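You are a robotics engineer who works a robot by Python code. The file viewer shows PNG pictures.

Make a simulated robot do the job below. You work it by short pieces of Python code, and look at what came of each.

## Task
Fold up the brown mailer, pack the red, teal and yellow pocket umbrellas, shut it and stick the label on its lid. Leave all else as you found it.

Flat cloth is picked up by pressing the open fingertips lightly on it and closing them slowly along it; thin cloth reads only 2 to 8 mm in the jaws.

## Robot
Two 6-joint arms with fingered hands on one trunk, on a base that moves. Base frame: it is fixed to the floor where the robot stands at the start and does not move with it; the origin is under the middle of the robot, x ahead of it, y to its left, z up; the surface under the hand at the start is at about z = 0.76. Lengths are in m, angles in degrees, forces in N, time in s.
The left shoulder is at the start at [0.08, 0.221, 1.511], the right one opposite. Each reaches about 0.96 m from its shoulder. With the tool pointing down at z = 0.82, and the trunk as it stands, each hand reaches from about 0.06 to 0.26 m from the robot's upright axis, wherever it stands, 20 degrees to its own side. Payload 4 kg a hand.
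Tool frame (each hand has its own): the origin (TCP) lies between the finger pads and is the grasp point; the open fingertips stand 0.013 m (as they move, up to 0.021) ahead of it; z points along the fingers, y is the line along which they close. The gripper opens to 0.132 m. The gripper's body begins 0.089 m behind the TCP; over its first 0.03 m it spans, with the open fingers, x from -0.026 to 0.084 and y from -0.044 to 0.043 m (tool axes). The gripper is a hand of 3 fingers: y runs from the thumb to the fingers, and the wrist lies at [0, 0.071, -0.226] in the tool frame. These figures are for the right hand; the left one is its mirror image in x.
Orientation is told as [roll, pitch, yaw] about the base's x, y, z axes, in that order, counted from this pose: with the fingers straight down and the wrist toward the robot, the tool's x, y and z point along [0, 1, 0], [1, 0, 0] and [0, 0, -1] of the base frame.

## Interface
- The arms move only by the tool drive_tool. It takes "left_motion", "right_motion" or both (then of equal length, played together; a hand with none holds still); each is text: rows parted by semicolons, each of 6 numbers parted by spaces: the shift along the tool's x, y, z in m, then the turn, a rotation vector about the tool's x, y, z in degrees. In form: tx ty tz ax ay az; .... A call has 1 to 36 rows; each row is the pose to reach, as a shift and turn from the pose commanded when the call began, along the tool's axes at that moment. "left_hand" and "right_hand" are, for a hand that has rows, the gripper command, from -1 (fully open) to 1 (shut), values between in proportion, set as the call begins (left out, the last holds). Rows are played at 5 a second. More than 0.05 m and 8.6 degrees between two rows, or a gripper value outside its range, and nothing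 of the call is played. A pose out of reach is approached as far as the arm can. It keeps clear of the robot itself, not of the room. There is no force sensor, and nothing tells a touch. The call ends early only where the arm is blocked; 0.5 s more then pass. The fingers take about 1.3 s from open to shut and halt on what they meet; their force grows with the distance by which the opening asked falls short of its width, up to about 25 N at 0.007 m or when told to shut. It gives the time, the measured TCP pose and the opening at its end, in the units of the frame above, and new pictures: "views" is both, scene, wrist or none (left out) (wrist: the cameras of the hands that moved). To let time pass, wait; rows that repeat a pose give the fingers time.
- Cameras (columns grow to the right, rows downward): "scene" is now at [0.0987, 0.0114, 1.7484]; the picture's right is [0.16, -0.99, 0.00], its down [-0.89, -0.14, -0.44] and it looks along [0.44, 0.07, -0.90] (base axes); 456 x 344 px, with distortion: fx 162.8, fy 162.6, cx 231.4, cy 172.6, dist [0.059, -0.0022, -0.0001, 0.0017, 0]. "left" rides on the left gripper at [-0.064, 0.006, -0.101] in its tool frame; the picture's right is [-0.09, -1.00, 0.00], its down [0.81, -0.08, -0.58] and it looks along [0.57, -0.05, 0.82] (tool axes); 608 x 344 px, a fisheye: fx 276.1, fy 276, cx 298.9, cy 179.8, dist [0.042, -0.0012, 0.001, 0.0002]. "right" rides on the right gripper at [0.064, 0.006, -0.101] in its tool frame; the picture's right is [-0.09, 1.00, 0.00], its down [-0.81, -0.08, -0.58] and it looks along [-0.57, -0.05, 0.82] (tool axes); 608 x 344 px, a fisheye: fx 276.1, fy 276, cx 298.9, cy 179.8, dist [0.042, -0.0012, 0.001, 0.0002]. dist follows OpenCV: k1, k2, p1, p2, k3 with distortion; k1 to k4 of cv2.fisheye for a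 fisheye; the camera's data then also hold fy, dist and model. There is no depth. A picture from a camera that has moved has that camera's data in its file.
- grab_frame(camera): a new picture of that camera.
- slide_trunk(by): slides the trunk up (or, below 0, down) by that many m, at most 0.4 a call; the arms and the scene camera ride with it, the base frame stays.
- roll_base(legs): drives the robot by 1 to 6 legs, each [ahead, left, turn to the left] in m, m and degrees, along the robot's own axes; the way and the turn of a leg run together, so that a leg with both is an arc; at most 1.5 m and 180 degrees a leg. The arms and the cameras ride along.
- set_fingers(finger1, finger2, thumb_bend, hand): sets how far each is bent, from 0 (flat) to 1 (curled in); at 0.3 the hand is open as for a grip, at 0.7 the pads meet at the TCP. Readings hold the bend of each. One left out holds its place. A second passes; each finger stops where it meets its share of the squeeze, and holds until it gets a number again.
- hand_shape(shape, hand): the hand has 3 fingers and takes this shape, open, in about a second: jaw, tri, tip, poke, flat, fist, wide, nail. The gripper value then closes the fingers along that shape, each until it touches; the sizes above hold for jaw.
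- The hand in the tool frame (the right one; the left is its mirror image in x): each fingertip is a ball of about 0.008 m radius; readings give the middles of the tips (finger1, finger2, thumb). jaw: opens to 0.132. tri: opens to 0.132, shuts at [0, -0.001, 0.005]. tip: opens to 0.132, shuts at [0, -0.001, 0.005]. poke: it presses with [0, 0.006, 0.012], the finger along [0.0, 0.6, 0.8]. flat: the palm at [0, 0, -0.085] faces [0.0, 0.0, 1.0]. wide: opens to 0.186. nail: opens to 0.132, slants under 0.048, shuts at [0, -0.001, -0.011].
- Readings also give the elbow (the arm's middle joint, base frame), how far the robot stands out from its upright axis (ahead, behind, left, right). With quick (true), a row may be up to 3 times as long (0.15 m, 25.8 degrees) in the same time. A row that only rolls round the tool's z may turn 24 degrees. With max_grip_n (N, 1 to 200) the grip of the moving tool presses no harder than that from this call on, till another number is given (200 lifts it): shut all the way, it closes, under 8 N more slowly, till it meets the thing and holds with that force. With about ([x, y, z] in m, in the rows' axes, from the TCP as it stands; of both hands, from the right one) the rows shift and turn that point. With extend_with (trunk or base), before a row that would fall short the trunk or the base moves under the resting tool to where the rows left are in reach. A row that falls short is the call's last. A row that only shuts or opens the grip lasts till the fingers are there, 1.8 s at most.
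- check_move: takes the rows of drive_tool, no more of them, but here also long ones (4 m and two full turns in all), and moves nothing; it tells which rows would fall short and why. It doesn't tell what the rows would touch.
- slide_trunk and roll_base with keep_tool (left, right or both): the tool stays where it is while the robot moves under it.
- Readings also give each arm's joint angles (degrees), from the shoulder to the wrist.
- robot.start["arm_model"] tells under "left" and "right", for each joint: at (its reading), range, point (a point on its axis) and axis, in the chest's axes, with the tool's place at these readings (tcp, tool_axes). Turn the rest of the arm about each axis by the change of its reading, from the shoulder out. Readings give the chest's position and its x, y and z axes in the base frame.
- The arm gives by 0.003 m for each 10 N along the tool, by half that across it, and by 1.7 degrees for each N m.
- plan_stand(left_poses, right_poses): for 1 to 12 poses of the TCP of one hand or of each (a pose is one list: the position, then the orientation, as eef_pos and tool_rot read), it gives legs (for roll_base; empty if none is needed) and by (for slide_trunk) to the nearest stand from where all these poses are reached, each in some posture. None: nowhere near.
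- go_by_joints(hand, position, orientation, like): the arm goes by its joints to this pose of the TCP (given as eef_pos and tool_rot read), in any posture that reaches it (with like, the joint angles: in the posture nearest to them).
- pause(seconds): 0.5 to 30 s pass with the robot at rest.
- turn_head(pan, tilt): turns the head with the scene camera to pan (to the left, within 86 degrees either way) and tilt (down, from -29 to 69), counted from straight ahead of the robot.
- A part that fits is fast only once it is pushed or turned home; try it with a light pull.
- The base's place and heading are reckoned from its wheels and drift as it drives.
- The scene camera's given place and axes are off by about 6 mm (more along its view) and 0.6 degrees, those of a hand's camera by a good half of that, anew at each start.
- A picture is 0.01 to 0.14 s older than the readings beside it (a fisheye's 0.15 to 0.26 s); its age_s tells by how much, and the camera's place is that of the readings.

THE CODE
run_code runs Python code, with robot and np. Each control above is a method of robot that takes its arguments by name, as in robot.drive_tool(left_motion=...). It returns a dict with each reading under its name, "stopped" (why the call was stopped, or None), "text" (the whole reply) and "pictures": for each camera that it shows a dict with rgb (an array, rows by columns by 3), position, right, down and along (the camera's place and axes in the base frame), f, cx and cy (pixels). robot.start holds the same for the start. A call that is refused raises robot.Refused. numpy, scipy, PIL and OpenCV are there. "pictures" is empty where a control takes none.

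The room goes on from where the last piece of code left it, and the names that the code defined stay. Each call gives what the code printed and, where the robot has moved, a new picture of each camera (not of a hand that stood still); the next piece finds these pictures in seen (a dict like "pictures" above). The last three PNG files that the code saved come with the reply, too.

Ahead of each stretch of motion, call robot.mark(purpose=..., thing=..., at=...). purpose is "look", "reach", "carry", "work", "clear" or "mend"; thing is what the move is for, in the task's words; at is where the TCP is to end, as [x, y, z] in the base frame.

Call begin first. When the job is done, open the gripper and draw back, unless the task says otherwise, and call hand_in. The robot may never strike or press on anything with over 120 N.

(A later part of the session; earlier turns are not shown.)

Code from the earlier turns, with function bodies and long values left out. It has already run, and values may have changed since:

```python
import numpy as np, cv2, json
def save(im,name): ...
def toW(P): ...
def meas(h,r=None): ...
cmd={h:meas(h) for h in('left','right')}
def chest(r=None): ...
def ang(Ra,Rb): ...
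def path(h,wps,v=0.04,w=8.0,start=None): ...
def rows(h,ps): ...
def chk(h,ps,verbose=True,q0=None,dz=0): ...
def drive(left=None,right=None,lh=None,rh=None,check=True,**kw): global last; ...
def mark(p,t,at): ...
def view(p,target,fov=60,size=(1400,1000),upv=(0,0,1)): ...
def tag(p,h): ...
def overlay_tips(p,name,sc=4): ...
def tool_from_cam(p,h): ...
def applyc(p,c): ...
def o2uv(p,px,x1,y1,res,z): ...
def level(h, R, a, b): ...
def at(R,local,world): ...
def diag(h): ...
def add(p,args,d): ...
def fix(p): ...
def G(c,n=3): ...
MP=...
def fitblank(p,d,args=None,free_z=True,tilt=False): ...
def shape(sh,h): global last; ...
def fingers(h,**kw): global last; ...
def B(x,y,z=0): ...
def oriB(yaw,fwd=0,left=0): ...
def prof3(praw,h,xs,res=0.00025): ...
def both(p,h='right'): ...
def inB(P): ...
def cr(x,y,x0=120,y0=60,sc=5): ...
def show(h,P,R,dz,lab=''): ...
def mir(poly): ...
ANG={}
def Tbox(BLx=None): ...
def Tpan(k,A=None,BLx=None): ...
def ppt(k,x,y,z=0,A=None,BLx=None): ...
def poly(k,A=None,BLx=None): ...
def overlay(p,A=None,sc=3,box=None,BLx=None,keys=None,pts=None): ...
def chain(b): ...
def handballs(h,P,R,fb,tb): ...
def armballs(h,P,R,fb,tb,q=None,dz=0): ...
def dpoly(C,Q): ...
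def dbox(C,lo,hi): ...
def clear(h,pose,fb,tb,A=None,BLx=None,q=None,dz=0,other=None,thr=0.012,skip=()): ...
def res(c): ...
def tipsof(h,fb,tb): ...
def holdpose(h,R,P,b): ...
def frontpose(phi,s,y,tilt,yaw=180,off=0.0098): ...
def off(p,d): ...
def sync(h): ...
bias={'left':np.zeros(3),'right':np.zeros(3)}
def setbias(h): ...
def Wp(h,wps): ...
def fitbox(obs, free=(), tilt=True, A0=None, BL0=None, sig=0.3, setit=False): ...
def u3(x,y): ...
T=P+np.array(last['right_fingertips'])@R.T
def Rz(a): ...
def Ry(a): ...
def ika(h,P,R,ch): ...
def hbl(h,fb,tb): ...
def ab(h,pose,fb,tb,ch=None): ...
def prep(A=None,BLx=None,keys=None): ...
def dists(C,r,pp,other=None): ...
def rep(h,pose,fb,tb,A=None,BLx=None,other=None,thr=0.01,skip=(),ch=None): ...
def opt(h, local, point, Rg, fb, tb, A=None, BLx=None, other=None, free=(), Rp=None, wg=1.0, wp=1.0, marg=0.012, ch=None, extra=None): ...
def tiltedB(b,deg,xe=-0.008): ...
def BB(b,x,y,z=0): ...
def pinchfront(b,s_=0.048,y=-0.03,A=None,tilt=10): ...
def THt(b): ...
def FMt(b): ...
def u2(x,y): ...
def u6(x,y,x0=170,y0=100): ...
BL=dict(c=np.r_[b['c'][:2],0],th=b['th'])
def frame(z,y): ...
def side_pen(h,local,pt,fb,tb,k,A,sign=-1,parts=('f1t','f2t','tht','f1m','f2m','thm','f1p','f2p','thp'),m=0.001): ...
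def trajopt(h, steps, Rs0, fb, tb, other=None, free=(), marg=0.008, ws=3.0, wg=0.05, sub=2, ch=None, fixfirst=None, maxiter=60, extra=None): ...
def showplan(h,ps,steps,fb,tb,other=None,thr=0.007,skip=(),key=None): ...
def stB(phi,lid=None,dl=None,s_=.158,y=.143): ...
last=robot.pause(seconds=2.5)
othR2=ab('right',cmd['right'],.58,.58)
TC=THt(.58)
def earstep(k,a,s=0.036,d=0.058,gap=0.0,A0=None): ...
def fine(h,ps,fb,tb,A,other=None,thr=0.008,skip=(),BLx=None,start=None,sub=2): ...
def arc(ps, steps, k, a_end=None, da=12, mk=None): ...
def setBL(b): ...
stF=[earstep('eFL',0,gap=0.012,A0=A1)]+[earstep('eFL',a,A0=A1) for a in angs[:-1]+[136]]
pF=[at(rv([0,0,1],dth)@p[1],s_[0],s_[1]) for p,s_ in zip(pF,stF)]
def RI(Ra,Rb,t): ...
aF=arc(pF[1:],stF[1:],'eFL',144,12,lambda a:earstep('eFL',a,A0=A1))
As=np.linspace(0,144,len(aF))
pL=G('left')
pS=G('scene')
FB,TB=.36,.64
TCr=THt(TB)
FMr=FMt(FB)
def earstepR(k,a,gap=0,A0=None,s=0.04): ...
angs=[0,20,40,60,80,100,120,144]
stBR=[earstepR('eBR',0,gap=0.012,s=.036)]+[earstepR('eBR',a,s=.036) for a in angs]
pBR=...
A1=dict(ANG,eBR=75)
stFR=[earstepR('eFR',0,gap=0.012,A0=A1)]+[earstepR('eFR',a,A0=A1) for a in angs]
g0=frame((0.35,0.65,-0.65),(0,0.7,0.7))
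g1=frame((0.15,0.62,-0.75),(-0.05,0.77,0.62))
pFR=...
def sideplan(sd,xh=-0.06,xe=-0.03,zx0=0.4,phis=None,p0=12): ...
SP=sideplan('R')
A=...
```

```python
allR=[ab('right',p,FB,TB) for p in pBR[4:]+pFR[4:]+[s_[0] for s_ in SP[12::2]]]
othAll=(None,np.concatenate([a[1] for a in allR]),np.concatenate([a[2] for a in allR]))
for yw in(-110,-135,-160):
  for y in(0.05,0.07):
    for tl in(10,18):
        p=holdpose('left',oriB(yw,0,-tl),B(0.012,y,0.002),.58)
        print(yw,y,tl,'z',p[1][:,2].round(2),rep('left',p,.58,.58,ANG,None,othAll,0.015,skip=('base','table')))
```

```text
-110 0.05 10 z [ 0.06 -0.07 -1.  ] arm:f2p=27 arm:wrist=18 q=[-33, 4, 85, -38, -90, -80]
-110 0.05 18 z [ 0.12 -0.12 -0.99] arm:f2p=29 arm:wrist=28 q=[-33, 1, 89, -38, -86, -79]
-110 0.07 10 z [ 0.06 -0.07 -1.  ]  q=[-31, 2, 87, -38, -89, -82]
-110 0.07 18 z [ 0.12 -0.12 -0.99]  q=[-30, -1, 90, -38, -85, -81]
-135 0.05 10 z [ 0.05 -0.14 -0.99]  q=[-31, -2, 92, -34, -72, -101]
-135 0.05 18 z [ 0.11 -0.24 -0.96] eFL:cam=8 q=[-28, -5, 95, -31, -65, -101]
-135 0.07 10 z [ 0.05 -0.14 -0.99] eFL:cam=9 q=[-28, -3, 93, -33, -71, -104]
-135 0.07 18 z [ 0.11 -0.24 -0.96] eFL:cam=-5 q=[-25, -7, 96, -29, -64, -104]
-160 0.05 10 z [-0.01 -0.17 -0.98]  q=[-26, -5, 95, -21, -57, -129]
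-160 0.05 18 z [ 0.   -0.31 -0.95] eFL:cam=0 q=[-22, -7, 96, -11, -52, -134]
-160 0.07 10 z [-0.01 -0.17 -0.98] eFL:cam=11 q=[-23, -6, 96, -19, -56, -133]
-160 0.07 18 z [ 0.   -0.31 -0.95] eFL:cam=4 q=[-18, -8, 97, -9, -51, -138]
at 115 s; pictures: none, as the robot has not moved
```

```python
HL=holdpose('left',oriB(-115,0,-12),B(0.015,0.07,0.002),.58)
Ra=cmd['left'][1]
W=[at(RI(Ra,HL[1],.25),TC,B(-.025,.098,.046)),at(RI(Ra,HL[1],.6),TC,B(.008,.1,.042)),off(HL,[0,0,.018]),(HL[0],HL[1],0.009)]
ps=path('left',Wp('left',W),v=0.03,w=8)
fine('left',ps,.45,.58,ANG,othR2,thr=0.008,skip=('base','table')); chk('left',ps)
mark('work','hold the mailer down by its base',HL[0])
drive(left=ps,lh=0.4); diag('left')
othL=ab('left',HL,.58,.58)
pL=G('left');pS=G('scene');pR=G('right')
save(overlay(pL,ANG,2),'l.png');save(overlay(pS,ANG,6,box=(180,110,320,220)),'s.png')
```

```text
0 0.5 eFL:thm=-2 eFL:thp=-9 q=[-20, -15, 114, -14, -88, -71]
0 1.0 eFL:thm=-3 eFL:thp=-10 q=[-20, -14, 113, -16, -89, -72]
1 0.5 eFL:thm=-4 eFL:thp=-10 q=[-20, -13, 111, -17, -89, -74]
1 1.0 eFL:thm=-4 eFL:thp=-8 q=[-21, -11, 110, -19, -89, -76]
2 0.5 eFL:thm=-2 eFL:thp=-4 q=[-22, -10, 109, -21, -90, -78]
2 1.0 eFL:thm=6 eFL:thp=4 q=[-22, -8, 107, -23, -90, -80]
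7 1.0  q=[-30, 1, 89, -38, -84, -86]
left 8 rows; ik err 0.0000 min [-30. -14.  89. -38. -90. -88.] max [-20.   1. 112. -15. -84. -72.] end [-30.   1.  89. -38. -84. -86.] maxstep 6.0
left P=[0.0754 0.0781 0.7773] dP=[ 2.2 -1.5  7.1] dR=0.7 gap=0.0398 bend=[0.58, 0.58, 0.58] q=[-30.   0.  91. -38. -85. -86.]
left cmd [0.0731 0.0796 0.7702] read [ 2.2 -1.5  7.1] cam [-0.1 -2.2  5.9] fk [-0.9 -0.8  9. ] tips [[-0.0123, 0.0278, 0.0047], [0.0116, 0.0283, 0.0051], [-0.0006, -0.0264, 0.0025]] chest [-0.3926  0.0061  1.4105]
at 118 s; pictures: scene, left, l.png, s.png
```

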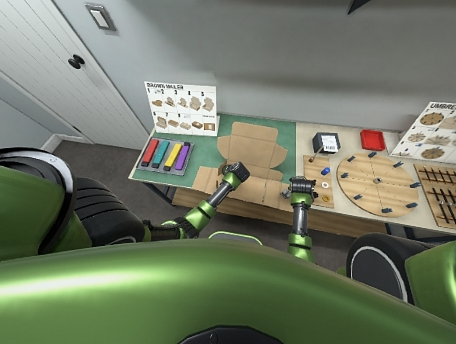

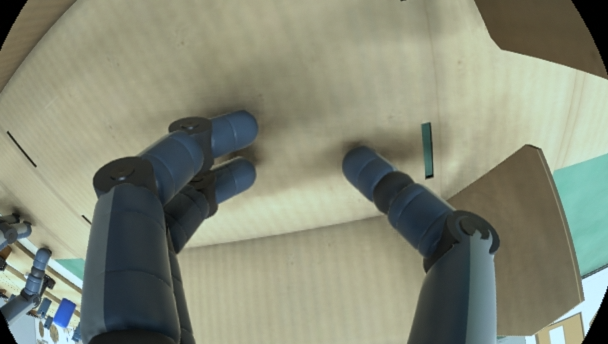

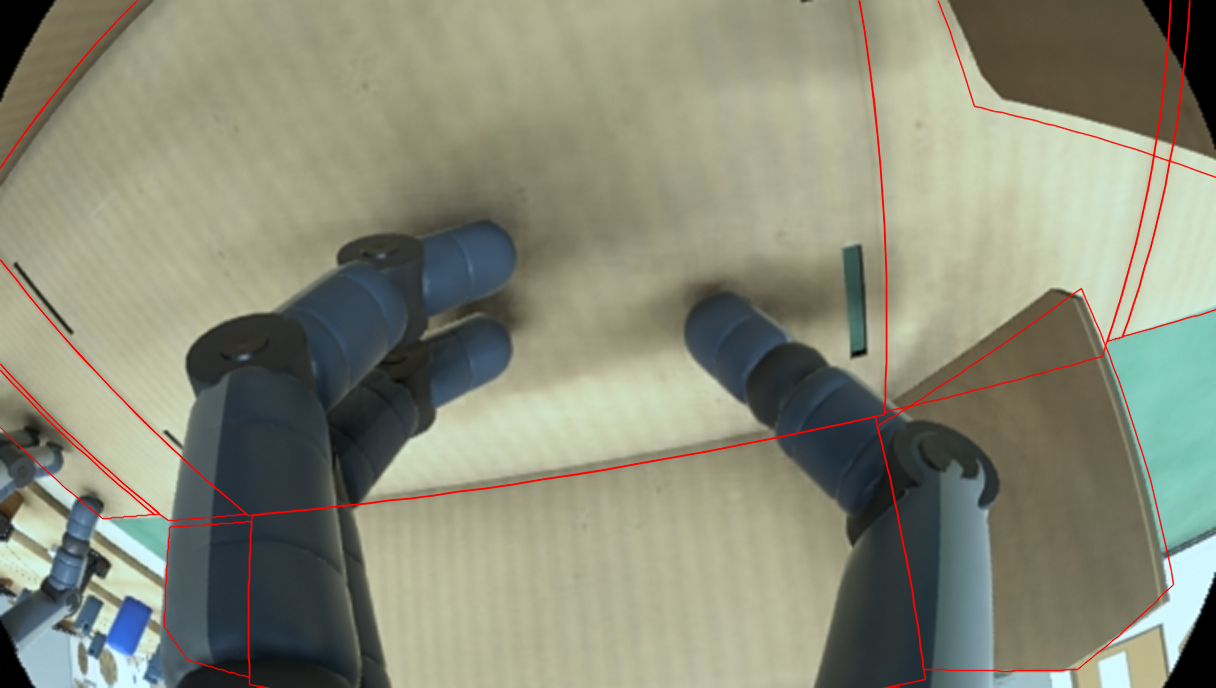

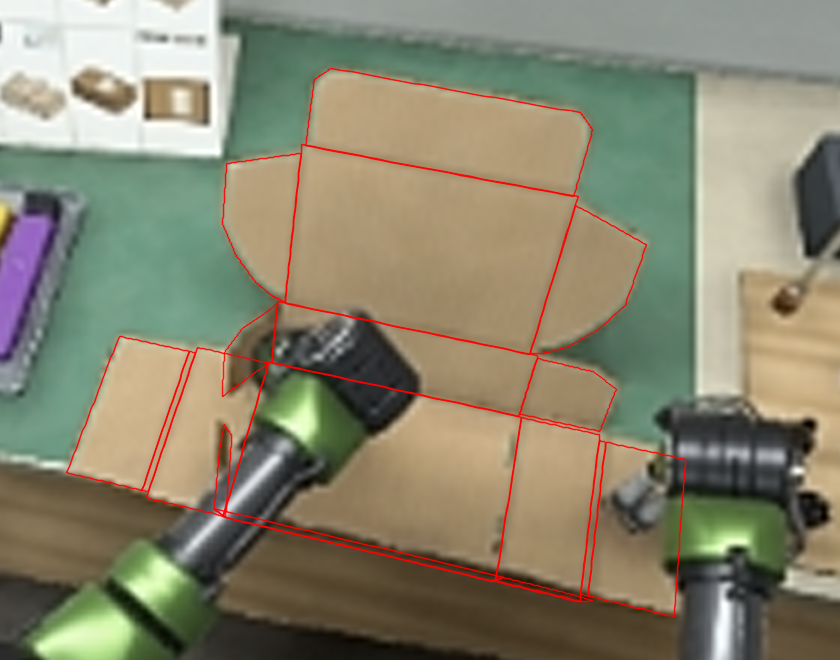

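```python
ANG['eFL']=77
Ra=cmd['right'][1]; Rb=pBR[0][1]
u1=(cmd['right'][0]+[0.004,0,0.04],RI(Ra,Rb,.15))
W=[at(RI(Ra,Rb,.6),TCr,B(.10,-.25,.04)),at(Rb,TCr,B(.126,-.215,.034)),pBR[0]]
ps=path('right',Wp('right',W),v=0.03,w=8,start=u1)
fine('right',ps,FB,TB,ANG,othL,thr=0.012,start=u1)
mark('reach','back-right ear of the mailer',pBR[0][0])
drive(right=path('right',[u1],v=0.025))
fingers('right',finger1=FB,finger2=FB,thumb_bend=TB)
```

```text
6 1.0  q=[13, 0, 87, 22, -55, -140]
right P=[ 0.0613 -0.237   0.8105] dP=[-4.1  0.2  3.2] dR=0.3 gap=0.0390 bend=[0.58, 0.58, 0.58] q=[   8.  -12.  108.   -8.  -60. -144.]
right P=[ 0.0614 -0.2379  0.8073] dP=[-4.  -0.6 -0. ] dR=0.4 gap=0.0689 bend=[0.36, 0.36, 0.64] q=[   7.  -12.  108.   -8.  -60. -144.] [[0.0119, 0.0636, 0.0051], [-0.0121, 0.0626, 0.0051], [-0.0006, -0.0191, 0.0039]] None
at 121 s; pictures: scene, right
```

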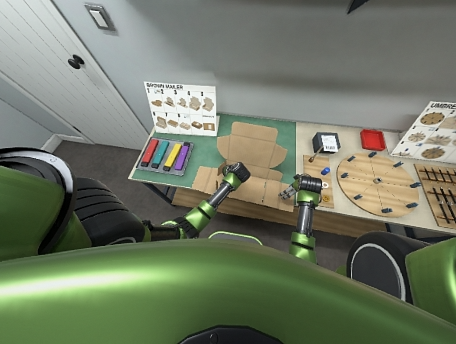

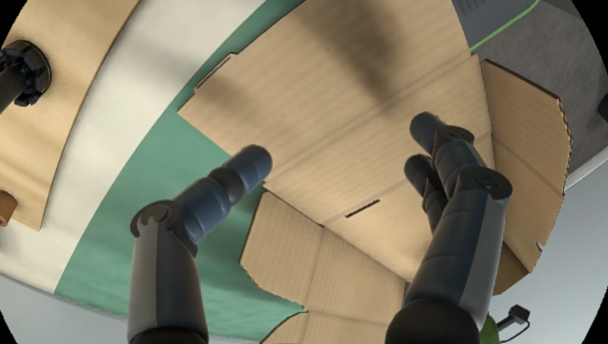

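```python
diag('right'); setbias('right')
pR=G('right'); save(overlay(pR,ANG,2),'r0.png')
ps=path('right',Wp('right',W),v=0.03,w=8)
drive(right=ps); diag('right')
pR=G('right'); save(overlay(pR,ANG,2),'r.png')
```

```text
right cmd [ 0.0653 -0.2373  0.8073] read [-4.  -0.6 -0. ] cam [-1.4  0.3  1.9] fk [-5.9 -1.1  0.4] tips [[0.0119, 0.0636, 0.0051], [-0.0121, 0.0626, 0.0051], [-0.0006, -0.0191, 0.0039]] chest [-0.3924  0.0033  1.4093]
bias right [-1.4  0.3  1.9]
right P=[ 0.1419 -0.177   0.7934] dP=[ 0.2 -1.6 -0.5] dR=0.3 gap=0.0689 bend=[0.36, 0.36, 0.64] q=[  14.   -1.   88.   22.  -55. -140.]
right cmd [ 0.1417 -0.1754  0.7939] read [ 0.2 -1.6 -0.5] cam [ 0.5 -1.3  1.2] fk [-4.4 -2.5 -0.1] tips [[0.0119, 0.0636, 0.0051], [-0.0121, 0.0626, 0.0051], [-0.0006, -0.0191, 0.0039]] chest [-0.3921  0.0033  1.4093]
at 123 s; pictures: scene, right, r0.png, r.png
```

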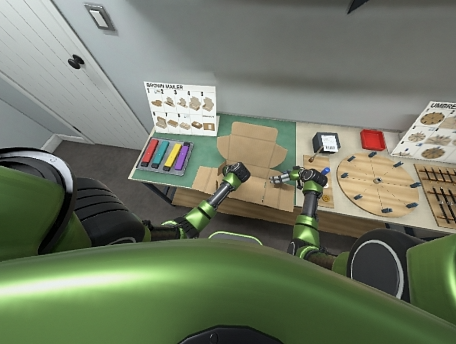

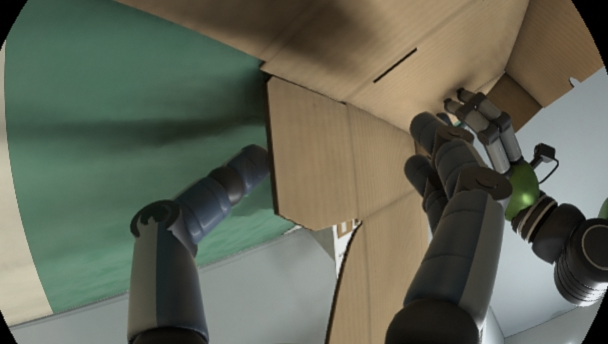

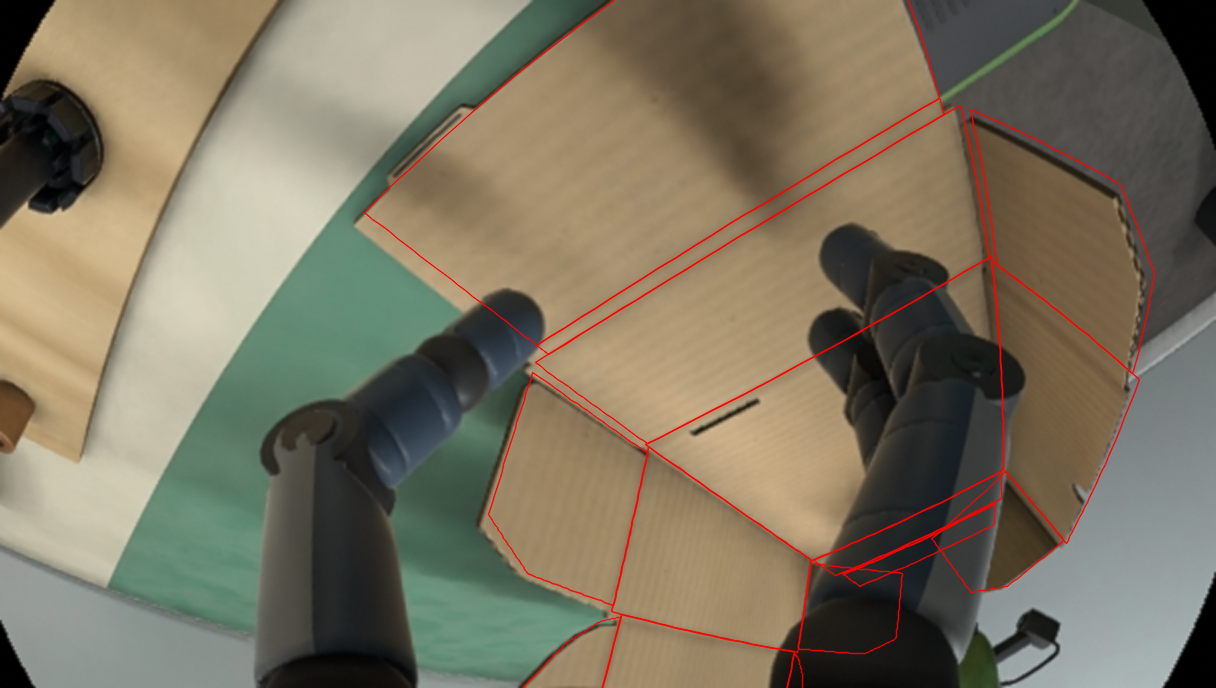

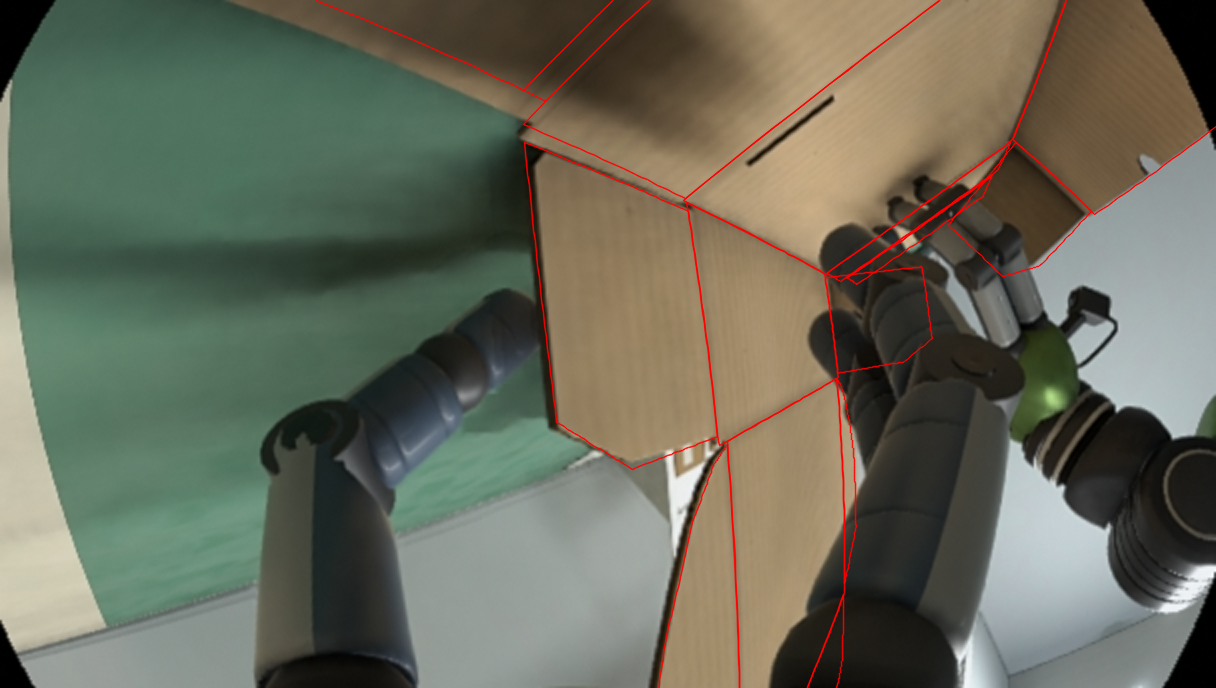

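```python
bias['right']=np.array([0,-0.0005,0.0012]); BL['c'][0]=0.048
A0=dict(ANG,eBR=0)
aB=arc(pBR[1:],stBR[1:],'eBR',144,12,lambda a:earstepR('eBR',a,s=.036,A0=A0)); s_=earstepR('eBR',151,s=.036,A0=A0); aB.append(at(aB[-1][1],TCr,s_[1]))
print(rep('right',aB[-1],FB,TB,dict(A0,eBR=151),None,othL,0.012))
mark('work','back-right ear of the mailer',aB[-1][0])
drive(right=path('right',Wp('right',aB)))
pR=G('right'); save(overlay(pR,dict(A0,eBR=148),2),'r0.png')
ANG['eBR']=78; A1=dict(ANG)
stFR=[earstepR('eFR',0,gap=0.012,A0=A1)]+[earstepR('eFR',a,A0=A1) for a in angs]
pFR=[at(p[1],s_[0],s_[1]) for p,s_ in zip(pFR,stFR)]
Ra,Rb=cmd['right'][1],pFR[0][1]
W=[at(RI(Ra,Rb,.1),TCr,B(.045,-.115,.056)),at(RI(Ra,Rb,.2),TCr,B(.03,-.15,.062)),at(RI(Ra,Rb,.45),TCr,B(-.015,-.18,.08)),at(RI(Ra,Rb,.7),TCr,B(-.06,-.2,.094)),at(RI(Ra,Rb,.9),TCr,B(-.105,-.205,.094)),at(Rb,TCr,B(-.128,-.195,.068)),pFR[0]]
ps=path('right',Wp('right',W),v=0.045,w=8.4)
fine('right',ps,FB,TB,ANG,othL,thr=0.01,sub=3,skip=('eBR',)); chk('right',ps)
```

```text
eBR:thm=5 eBR:tht=2 q=[-9, -9, 102, -2, -59, -105]
right P=[ 0.0937 -0.0656  0.8205] dP=[-2.9 -0.5  0.6] dR=0.3 gap=0.0764 bend=[0.36, 0.36, 0.63] q=[  -8.  -10.  103.   -1.  -59. -105.]
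9 1.0  q=[10, -36, 121, 3, -70, -77]
right 10 rows; ik err 0.0000 min [  -4.  -39.  107.    1.  -79. -107.] max [ 17. -13. 130.   5. -62. -77.] end [ 10. -36. 120.   3. -70. -77.] maxstep 7.0
at 127 s; pictures: scene, right, r0.png
```

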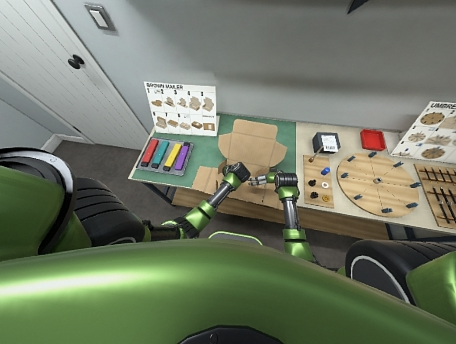

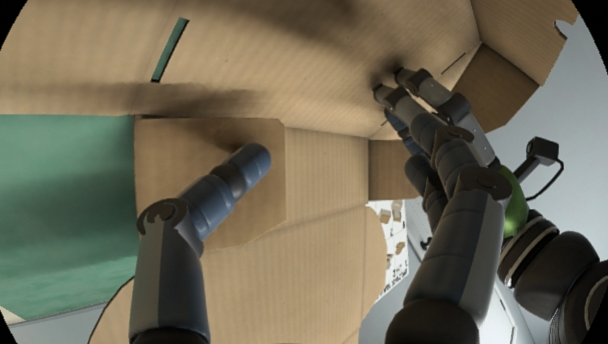

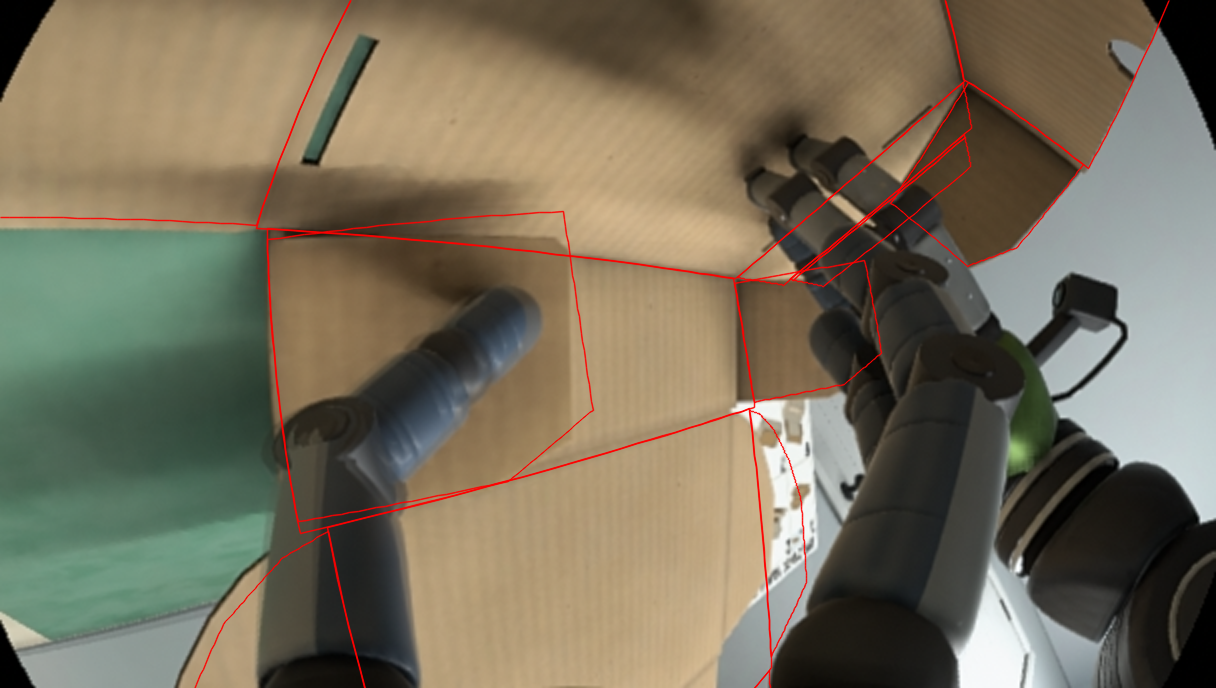

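```python
print(last['text'][:1800])
pR=G('right');pS=G('scene')
ob=[(pR,'base',MP['sBRr'],u2(311,163)),(pR,'base',MP['sBRf'],u2(368,39)),(pR,'base',MP['slitBL'],u2(737,277)),(pR,'eBR',MP['eBRc'],u2(571,437)),(pR,'eBR',MP['eBRo'],u2(569,238)),(pR,'back',(0.163,0.128),u2(738,401)),(pR,'front',(-0.163,0.128),u2(1083,167)),(pR,'base',MP['slitFL'],u2(966,82))]
b,A=fitbox(ob,('back','eBR','front'),tilt=False,A0=dict(ANG,eBR=150))
save(overlay(pR,A,2,BLx=b),'r.png');save(overlay(pS,A,6,BLx=b,box=(180,100,320,220)),'s.png')
```

```text
time: 126.2
left_eef_pos: [0.6427, 0.1423, 0.7793]
left_tool_rot: [7.1, -1.6, -146.4]
left_finger_gap: 0.0397
left_shape: jaw
left_bend: [0.58, 0.58, 0.58]
left_fingertips: [[-0.012, 0.0277, 0.0046], [0.0116, 0.0283, 0.0051], [-0.0008, -0.029, 0.0039]]
left_joint angles: [-30.7, 0.3, 0.0, 90.8, -38.5, -85.5, -85.8]
left_elbow: [0.3851, 0.4172, 1.0355]
right_eef_pos: [0.5974, 0.0067, 0.8205]
right_tool_rot: [-36.3, -23.9, 107.7]
right_finger_gap: 0.0764
right_shape: fingers
right_bend: [0.36, 0.36, 0.63]
right_fingertips: [[0.0119, 0.0636, 0.0051], [-0.0121, 0.0626, 0.0051], [-0.0002, -0.0267, 0.0072]]
right_joint angles: [-8.5, -9.9, 0.0, 102.9, -1.1, -58.7, -105.0]
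right_elbow: [0.1466, 0.0605, 1.0354]
right joints allow a turn about the tool's z of: [100.0, -40.0]
trunk travel left (down, up): [-0.664, 0.176]
robot x, y, heading: [0.1994, 0.2886, -25.9]
stands out: [0.524, 0.29, 0.318, 0.304]
chest position: [0.1941, 0.2866, 1.4093]
chest axes: [[0.8991, -0.4377, 0.001], [0.4377, 0.8991, 0.0009], [-0.0013, -0.0004, 1.0]]
head pan, tilt: [9.1, 63.6]
c [ 0.0485  0.0136 -0.0006] th -3.7 tilt [0. 0.] {'back': 54.8, 'eBR': 145.4, 'front': 78.6} res [0.5 0.6 0.8 0.3 0.8 1.9 1.6 2.6]
at 127 s; pictures: r.png, s.png
```

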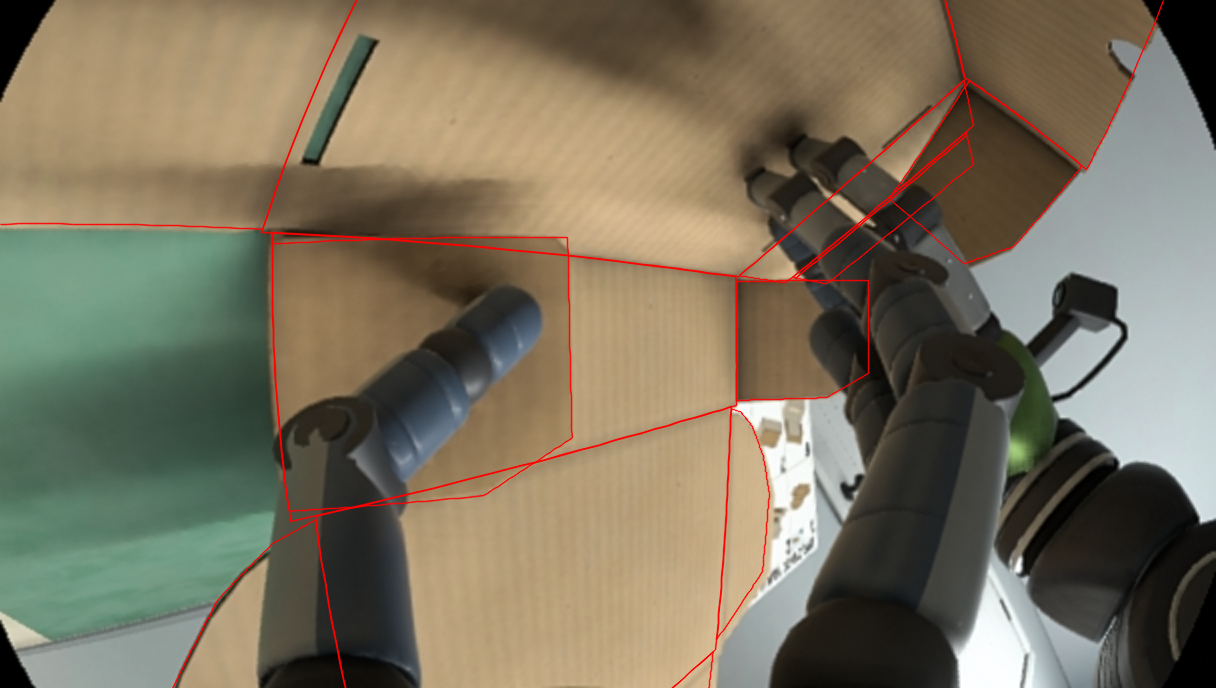

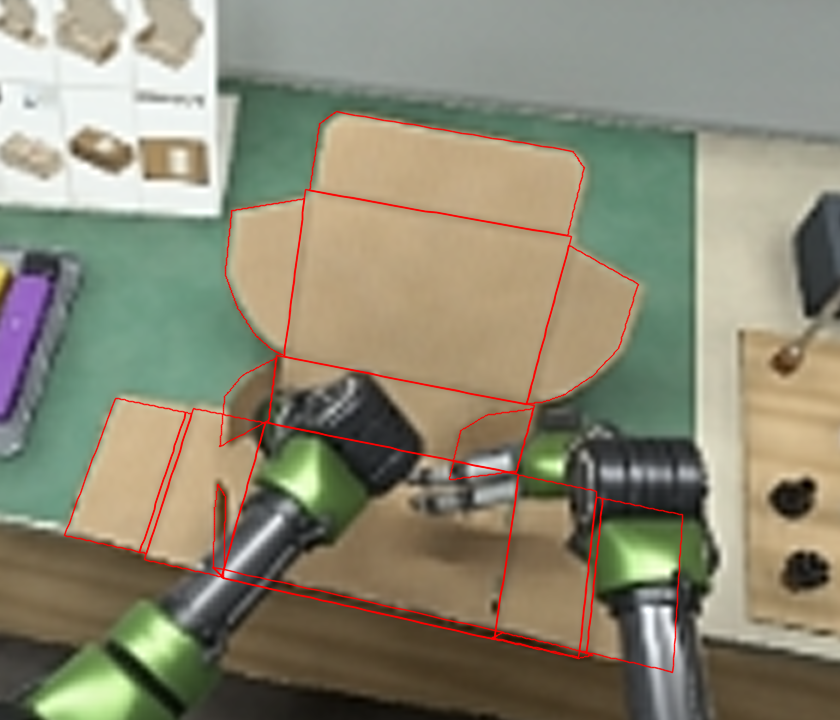

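```python
mark('reach','front-right ear of the mailer',pFR[0][0])
drive(right=ps); diag('right')
pR=G('right');pS=G('scene');pL=G('left')
A=dict(ANG,back=60)
save(overlay(pR,A,2),'r.png');save(overlay(pS,A,6,box=(180,100,320,220)),'s.png');save(overlay(pL,A,2),'l.png')
```

```text
right P=[-0.0264 -0.1685  0.8672] dP=[ 55.9 -15.1  56.6] dR=17.0 gap=0.0668 bend=[0.36, 0.36, 0.68] q=[ 14. -29. 126.   5. -76. -96.]
right cmd [-0.0823 -0.1534  0.8106] read [ 55.9 -15.1  56.6] cam [ 56.  -13.5  58.2] fk [ 52.9 -15.9  57.8] tips [[0.0119, 0.0636, 0.0051], [-0.0121, 0.0626, 0.0051], [0.0005, -0.0171, 0.0072]] chest [-0.3916  0.0039  1.4107]
at 128 s; pictures: scene, right, r.png, s.png, l.png
```

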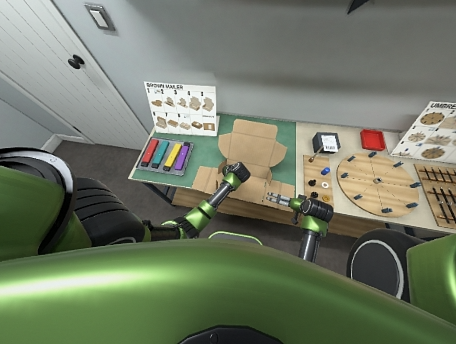

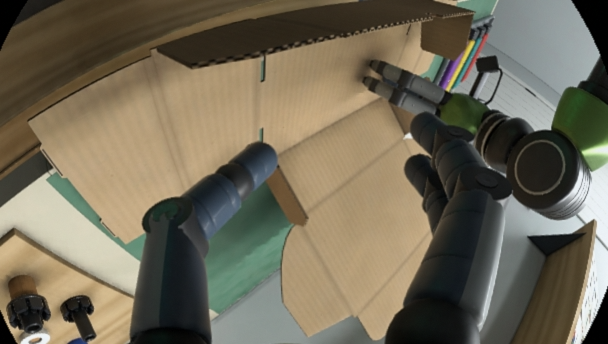

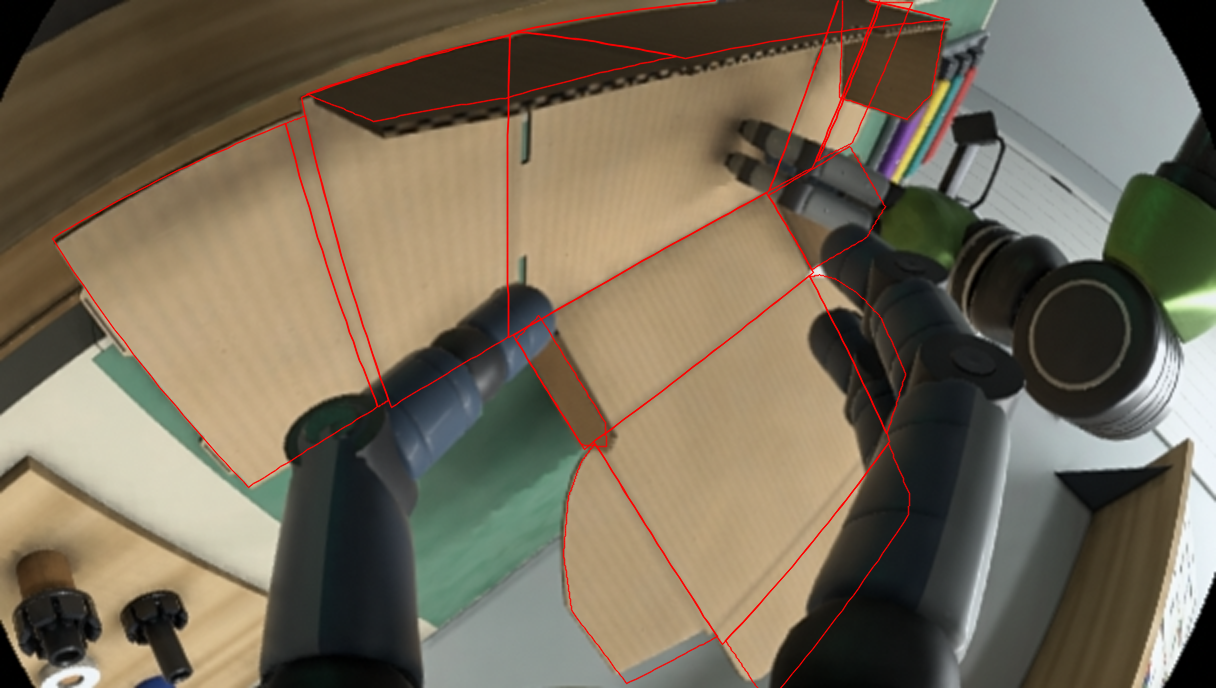

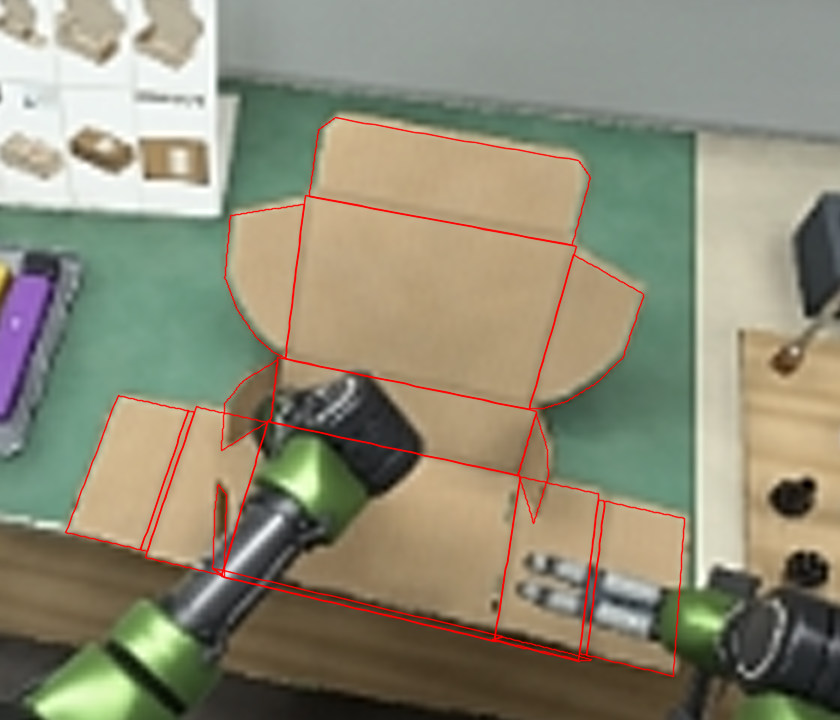

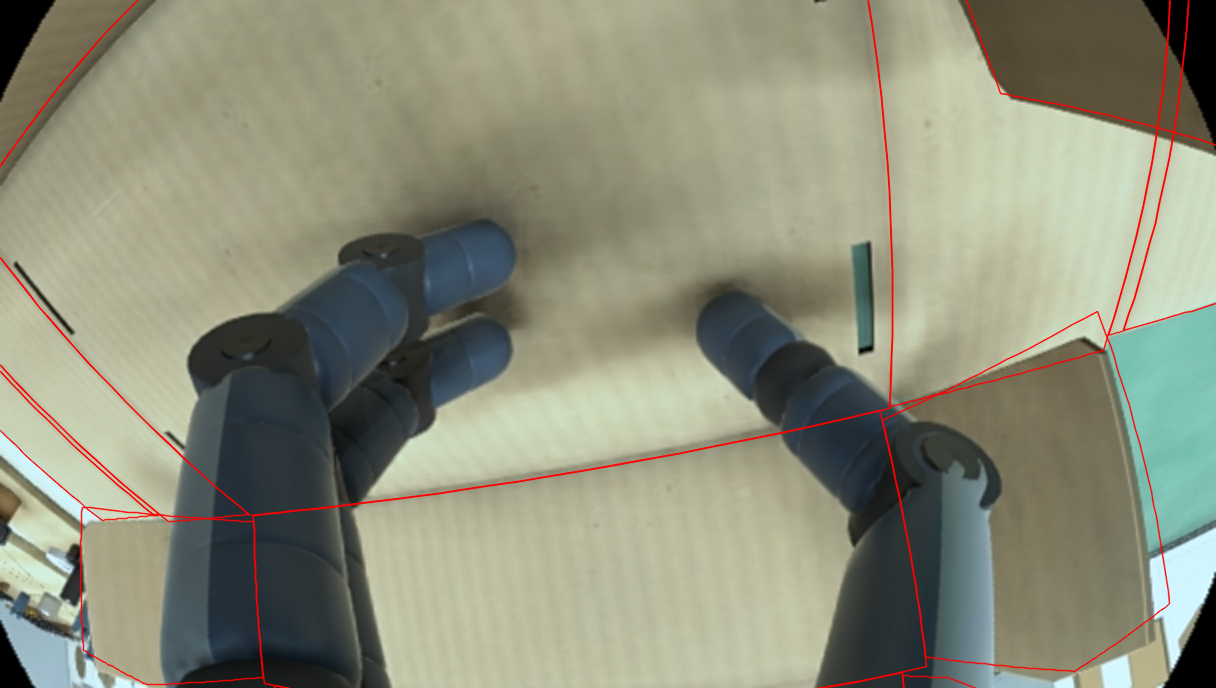

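```python
t=last['text']; print(t[:400]); print('...'); print(t[1100:]); print({k:v for k,v in last.items() if k not in('text','pictures') and not k.startswith(('left_','right_'))})
for i,p in enumerate(ps): print(i,p[0].round(4),round(ang(p[1],meas('right')[1]),1))
print(meas('right')[0])
```

```text
time: 128.4
left_eef_pos: [0.6445, 0.1423, 0.7783]
left_tool_rot: [7.2, -1.7, -146.4]
left_finger_gap: 0.0397
left_shape: jaw
left_bend: [0.58, 0.58, 0.58]
left_fingertips: [[-0.012, 0.0277, 0.0046], [0.0116, 0.0283, 0.0051], [-0.0008, -0.029, 0.0039]]
left_joint angles: [-30.6, 0.3, 0.0, 90.7, -38.4, -85.4, -85.9]
left_elbow: [0.3851, 0.4172, 1.0355]
right_eef_pos: [0.4439, -0.0313, 0.8672]
right
...
[[0.8991, -0.4377, 0.0011], [0.4377, 0.8991, 0.0009], [-0.0014, -0.0003, 1.0]]
head pan, tilt: [9.1, 63.6]
{'stopped': None, 'time': 128.4, 'right hand out of reach, approached as far as the arm can': "row 6 (row 6: the arm would meet the robot's body; short by 0.006 m and 2.0 degrees)", "right joints allow a turn about the tool's z of": [50.0, 0.0], 'trunk travel left (down, up)': [-0.664, 0.176], 'robot x, y, heading': [0.1994, 0.2885, -25.9], 'stands out': [0.506, 0.29, 0.318, 0.315], 'chest position': [0.1951, 0.2868, 1.4107], 'chest axes': [[0.8991, -0.4377, 0.0011], [0.4377, 0.8991, 0.0009], [-0.0014, -0.0003, 1.0]], 'head pan, tilt': [9.1, 63.6]}
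0 [ 0.0729 -0.0953  0.8282] 28.9
1 [ 0.0564 -0.1285  0.8349] 23.8
2 [ 0.0344 -0.1414  0.8446] 17.4
3 [ 0.0124 -0.1543  0.8544] 11.0
4 [-0.0091 -0.1625  0.862 ] 4.7
5 [-0.0306 -0.1707  0.8696] 1.8
6 [-0.0519 -0.1718  0.87  ] 6.8
7 [-0.0732 -0.1728  0.8704] 11.9
8 [-0.094  -0.1615  0.8447] 17.0
9 [-0.0823 -0.1534  0.8106] 17.0
[-0.02636876 -0.16850982  0.8672    ]
at 128 s; pictures: none, as the robot has not moved
```

```python
def elbow_in(q): return -(0.039*np.cos(np.radians(q[1]))+0.375*np.sin(np.radians(q[1])))*np.sin(np.radians(q[0]))
def rcheck(h,ps,**kw):
    r=robot.check_move(**{h+'_motion':rows(h,ps[:36])},**kw); print('check:',r['text'][:500].split('\n')[0:3]); return r
_drive0=drive
def drive(left=None,right=None,lh=None,rh=None,check=True,**kw):
    r=_drive0(left,right,lh,rh,check,**kw)
    for k in r:
        if 'out of reach' in k or 'short' in k: print('!!!!',k,r[k]); sync(k.split()[0]); bias[k.split()[0]]=np.zeros(3); raise RuntimeError('fell short')
    return r
sync('right'); bias['right']=np.zeros(3)
ANG.update(back=57,front=79,eBR=80); A1=dict(ANG); BL['c'][:2]=[0.0485,0.013]; BL['th']=-4.2
TCr=np.array([0,-0.0175,0.006])
stFR=[earstepR('eFR',0,gap=0.012,A0=A1)]+[earstepR('eFR',a,A0=A1) for a in angs]
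g0=frame((0.25,0.6,-0.72),(0.3,0.65,0.68)); g1=frame((0.15,0.62,-0.75),(0.05,0.77,0.62)); ch0=chest()
ex=lambda i,R:[60*max(0,elbow_in(ika('right',*at(R,TCr,stFR[i][1]),ch0)[0])-0.018)]
pFR=trajopt('right',stFR,[RI(g0,g1,t) for t in np.r_[0,np.linspace(0,1,len(angs))]],FB,TB,othL,free=('tht',),marg=0.008,maxiter=40,extra=ex)
showplan('right',pFR,stFR,FB,TB,othL,key=['eFR'],thr=0.012)
Ra,Rb=cmd['right'][1],pFR[0][1]; print(inB(cmd['right'][0]+Ra@TCr))
W=[at(RI(Ra,Rb,.6),TCr,B(-.10,-.195,.094)),at(Rb,TCr,B(-.124,-.188,.068)),pFR[0]]
ps=path('right',W,v=0.045,w=8.4)
fine('right',ps,FB,TB,ANG,othL,thr=0.01,sub=3,skip=('eBR',)); print([round(elbow_in(ika('right',*p,ch0)[0]),3) for p in ps+pFR])
aF=arc(pFR[1:],stFR[1:],'eFR',142,12,lambda a:earstepR('eFR',a,A0=A1))
r=rcheck('right',ps+aF)
```

```text
sync right [0.1 1.6 1.7] 0.14
cost 0.006
[0] z [ 0.4   0.55 -0.73] y [0.23 0.71 0.67] front:f1t=9 front:f2t=12 q=[5, -35, 122, -1, -78, -68]
[0] z [ 0.39  0.56 -0.73] y [0.24 0.7  0.67] eFR:f1t=11 eFR:thm=10 eFR:tht=3 front:f1t=8 q=[6, -32, 121, 0, -80, -69]
[20] z [ 0.36  0.57 -0.74] y [0.24 0.71 0.67] eFR:tht=3 q=[6, -28, 119, 0, -85, -71]
[40] z [ 0.34  0.58 -0.74] y [0.24 0.71 0.66] eFR:tht=3 q=[5, -24, 118, 0, -88, -70]
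[60] z [ 0.32  0.59 -0.74] y [0.23 0.71 0.66] eFR:tht=3 q=[2, -21, 116, 0, -90, -69]
[80] z [ 0.3   0.59 -0.75] y [0.22 0.72 0.66] eFR:tht=4 q=[-2, -19, 115, -1, -91, -67]
[100] z [ 0.29  0.6  -0.75] y [0.21 0.72 0.66] eFR:tht=3 q=[-6, -17, 114, -1, -92, -64]
[120] z [ 0.28  0.6  -0.75] y [0.2  0.73 0.66] eFR:tht=3 q=[-10, -17, 114, -1, -92, -60]
[144] z [ 0.27  0.6  -0.75] y [0.19 0.73 0.66] eFR:thm=10 eFR:tht=3 q=[-15, -18, 114, -2, -92, -56]
[-0.05606941 -0.19469382  0.09027084]
4 1.0 front:f1t=9 q=[5, -35, 122, -1, -78, -68]
[np.float64(0.033), np.float64(0.033), np.float64(0.027), np.float64(0.02), np.float64(0.017), np.float64(0.017), np.float64(0.018), np.float64(0.015), np.float64(0.01), np.float64(0.003), np.float64(-0.002), np.float64(-0.007), np.float64(-0.012), np.float64(-0.02)]
check: ['every row is in reach', 'right fingertips at the last pose, as now bent (base frame): [[0.534, 0.1, 0.862], [0.55, 0.083, 0.863], [0.503, 0.047, 0.808]]']
at 128 s; pictures: scene
```

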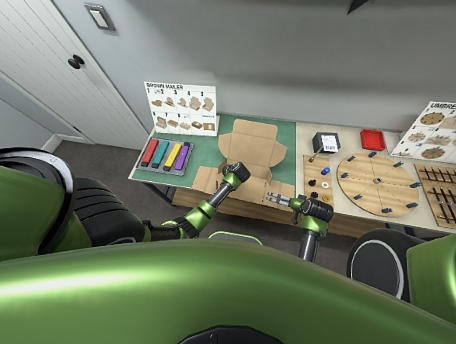

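```python
drive(right=ps)
pR=G('right'); save(overlay(pR,ANG,2),'r0.png'); setbias('right')
T=inB(cmd['right'][0]+bias['right']+cmd['right'][1]@TCr); print(T,inB(stFR[0][1]))
if np.linalg.norm(bias['right'])<0.007:
    mark('work','front-right ear of the mailer',aF[-1][0])
    drive(right=path('right',Wp('right',aF)))
    pR=G('right'); save(overlay(pR,dict(ANG,eFR=142),2),'r.png'); diag('right')
```

```text
right P=[-0.0352 -0.1692  0.8661] dP=[ 43.7 -14.2  52.6] dR=20.0 gap=0.0668 bend=[0.36, 0.36, 0.68] q=[ 14. -30. 126.   5. -77. -94.]
!!!! right hand out of reach, approached as far as the arm can row 1 (row 1: the arm would meet the robot's body; short by 0.015 m and 5.0 degrees)
sync right [3.  1.3 2.4] 0.19
Traceback (most recent call last):
  File "code96", line 2, in <module>
    drive(right=ps)
    ~~~~~^^^^^^^^^^
  File "code95", line 9, in drive
    if 'out of reach' in k or 'short' in k: print('!!!!',k,r[k]); sync(k.split()[0]); bias[k.split()[0]]=np.zeros(3); raise RuntimeError('fell short')
                                                                                                                      ^^^^^^^^^^^^^^^^^^^^^^^^^^^^^^^^
RuntimeError: fell short
at 129 s; pictures: scene, right
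```

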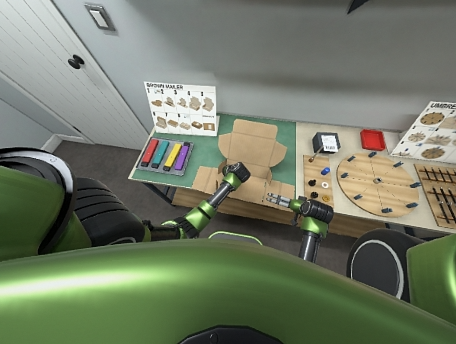

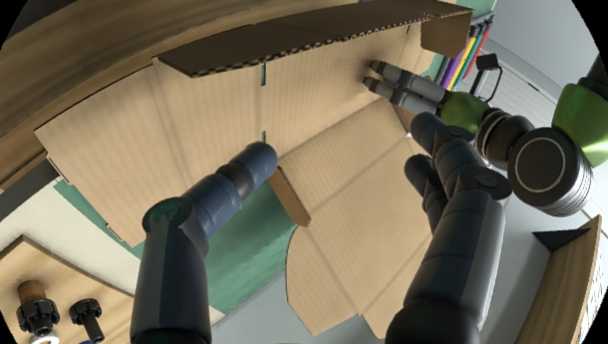

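```python
c,Rc=chest(); E=Rc.T@(toW(np.array(last['right_elbow']))-c); print('elbow chest',E.round(3),last['right_joint angles'])
q,over,Em,F,Wr=ika('right',*cmd['right'],(c,Rc)); print(q.round(1),elbow_in(q),Rc.T@(Em-c),Rc.T@(Wr-c))
for p in ps: 
    q,over,Em,F,Wr=ika('right',*p,(c,Rc)); print(q.round(1),(Rc.T@(Em-c)).round(3))
print(last['text'][700:])
```

```text
elbow chest [-0.069 -0.187 -0.343] [13.6, -29.9, 0.0, 126.3, 4.6, -76.7, -94.1]
[ 13.2 -29.4 126.    4.4 -76.7 -93.6] 0.03436706435265836 [-0.07039776 -0.18763294 -0.34573487] [ 0.26448726 -0.26624763 -0.34355466]
[ 11.9 -31.3 128.    2.6 -79.1 -88.1] [-0.082 -0.189 -0.341]
[ 10.6 -34.  130.4   0.9 -82.2 -81.3] [-0.098 -0.189 -0.333]
[  8.5 -35.3 129.3  -0.2 -82.2 -75.4] [-0.107 -0.195 -0.328]
[  6.2 -36.5 128.1  -1.1 -82.3 -69.4] [-0.115 -0.201 -0.325]
[  5.4 -34.5 121.6  -1.2 -77.9 -68.5] [-0.103 -0.205 -0.331]
, 1.0673]
right hand out of reach, approached as far as the arm can: row 1 (row 1: the arm would meet the robot's body; short by 0.015 m and 5.0 degrees)
right joints allow a turn about the tool's z of: [50.0, 0.0]
trunk travel left (down, up): [-0.664, 0.176]
robot x, y, heading: [0.1994, 0.2886, -25.9]
stands out: [0.506, 0.29, 0.318, 0.314]
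chest position: [0.195, 0.287, 1.4107]
chest axes: [[0.8991, -0.4377, 0.0013], [0.4377, 0.8991, 0.0008], [-0.0015, -0.0002, 1.0]]
head pan, tilt: [9.1, 63.6]
at 129 s; pictures: none, as the robot has not moved
```

```python
def earstepR(k,a,gap=0,A0=None,s=0.046,d=0.055):
    s_=earstep(k,a,s=s,d=d,gap=gap,A0=A0); return (TCr,)+s_[1:]
stFR=[earstepR('eFR',0,gap=0.011,A0=A1)]+[earstepR('eFR',a,A0=A1) for a in angs]
g0=frame((0.3,0.5,-0.8),(0.3,0.7,0.6)); g1=frame((0.15,0.55,-0.8),(0.05,0.8,0.58)); ch0=chest()
ex=lambda i,R:[100*max(0,elbow_in(ika('right',*at(R,TCr,stFR[i][1]),ch0)[0])-0.003)]
pFR=trajopt('right',stFR,[RI(g0,g1,t) for t in np.r_[0,np.linspace(0,1,len(angs))]],FB,TB,othL,free=('tht',),marg=0.008,maxiter=40,extra=ex)
showplan('right',pFR,stFR,FB,TB,othL,key=['eFR'],thr=0.012)
Ra,Rb=cmd['right'][1],pFR[0][1]; print(inB(cmd['right'][0]+Ra@TCr),ang(Ra,Rb))
W=[at(RI(Ra,Rb,.6),TCr,B(-.068,-.175,.094)),at(Rb,TCr,B(-.098,-.172,.094)),at(Rb,TCr,B(-.122,-.178,.078)),pFR[0]]
ps=path('right',W,v=0.045,w=8.4)
fine('right',ps,FB,TB,ANG,othL,thr=0.01,sub=3,skip=('eBR',))
def elb(h,ps):
    c,Rc=chest(); print([tuple((Rc.T@(ika(h,p[0],p[1],(c,Rc))[2]-c))[:2].round(3).tolist()) for p in ps])
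elb('right',ps+pFR)
aF=arc(pFR[1:],stFR[1:],'eFR',142,12,lambda a:earstepR('eFR',a,A0=A1))
```

```text
cost 0.002
[0] z [ 0.31  0.53 -0.79] y [0.3  0.74 0.61] front:f1t=8 q=[1, -30, 122, -4, -89, -65]
[0] z [ 0.31  0.53 -0.79] y [0.29 0.74 0.6 ] eFR:thm=9 eFR:tht=3 front:f1t=9 q=[1, -29, 122, -4, -90, -66]
[20] z [ 0.3   0.52 -0.8 ] y [0.29 0.75 0.6 ] eFR:tht=3 q=[1, -26, 120, -5, -92, -67]
[40] z [ 0.29  0.52 -0.8 ] y [0.27 0.76 0.6 ] eFR:tht=3 q=[0, -22, 119, -5, -94, -66]
[60] z [ 0.28  0.53 -0.8 ] y [0.26 0.76 0.59] eFR:tht=3 q=[-3, -20, 117, -5, -95, -65]
[80] z [ 0.27  0.53 -0.8 ] y [0.25 0.77 0.59] eFR:tht=3 q=[-6, -18, 116, -6, -96, -63]
[100] z [ 0.26  0.53 -0.81] y [0.23 0.78 0.59] eFR:tht=3 q=[-10, -16, 115, -6, -97, -60]
[120] z [ 0.26  0.53 -0.81] y [0.22 0.78 0.59] eFR:tht=3 q=[-14, -16, 115, -6, -97, -57]
[144] z [ 0.25  0.53 -0.81] y [0.21 0.78 0.58] eFR:thm=10 eFR:tht=3 q=[-18, -16, 115, -6, -97, -53]
[-0.06396569 -0.19612946  0.08941514] 23.77041210919931
5 1.0 front:f1t=8 q=[1, -30, 122, -4, -89, -65]
[(-0.064, -0.204), (-0.053, -0.218), (-0.057, -0.222), (-0.061, -0.226), (-0.087, -0.224), (-0.081, -0.219), (-0.081, -0.219), (-0.07, -0.219), (-0.05, -0.219), (-0.031, -0.222), (-0.014, -0.226), (-0.0, -0.23), (0.009, -0.233), (0.013, -0.237), (0.011, -0.244)]
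at 129 s; pictures: none, as the robot has not moved
```

```python
drive(right=ps)
pR=G('right'); save(overlay(pR,ANG,2),'r0.png'); setbias('right')
if np.linalg.norm(bias['right'])<0.009:
    mark('work','front-right ear of the mailer',aF[-1][0])
    drive(right=path('right',Wp('right',aF)))
    pR=G('right'); save(overlay(pR,dict(ANG,eFR=142),2),'r.png'); diag('right')
```

```text
right P=[-0.0766 -0.1517  0.8202] dP=[ 0.5 -0.4  1.3] dR=0.1 gap=0.0668 bend=[0.36, 0.36, 0.68] q=[  1. -31. 123.  -4. -89. -65.]
bias right [2.  1.8 2.5]
right P=[-0.0102 -0.066   0.8269] dP=[ 1.  -0.7 -1.3] dR=0.4 gap=0.0676 bend=[0.36, 0.36, 0.68] q=[-18. -17. 115.  -6. -97. -53.]
right cmd [-0.0112 -0.0653  0.8282] read [ 1.  -0.7 -1.3] cam [ 1.8 -1.   0.2] fk [-1.2 -1.4  0.7] tips [[0.0119, 0.0636, 0.0051], [-0.0121, 0.0626, 0.0051], [0.0003, -0.0186, 0.0072]] chest [-0.3912  0.004   1.4107]
at 134 s; pictures: scene, right, r0.png, r.png
```

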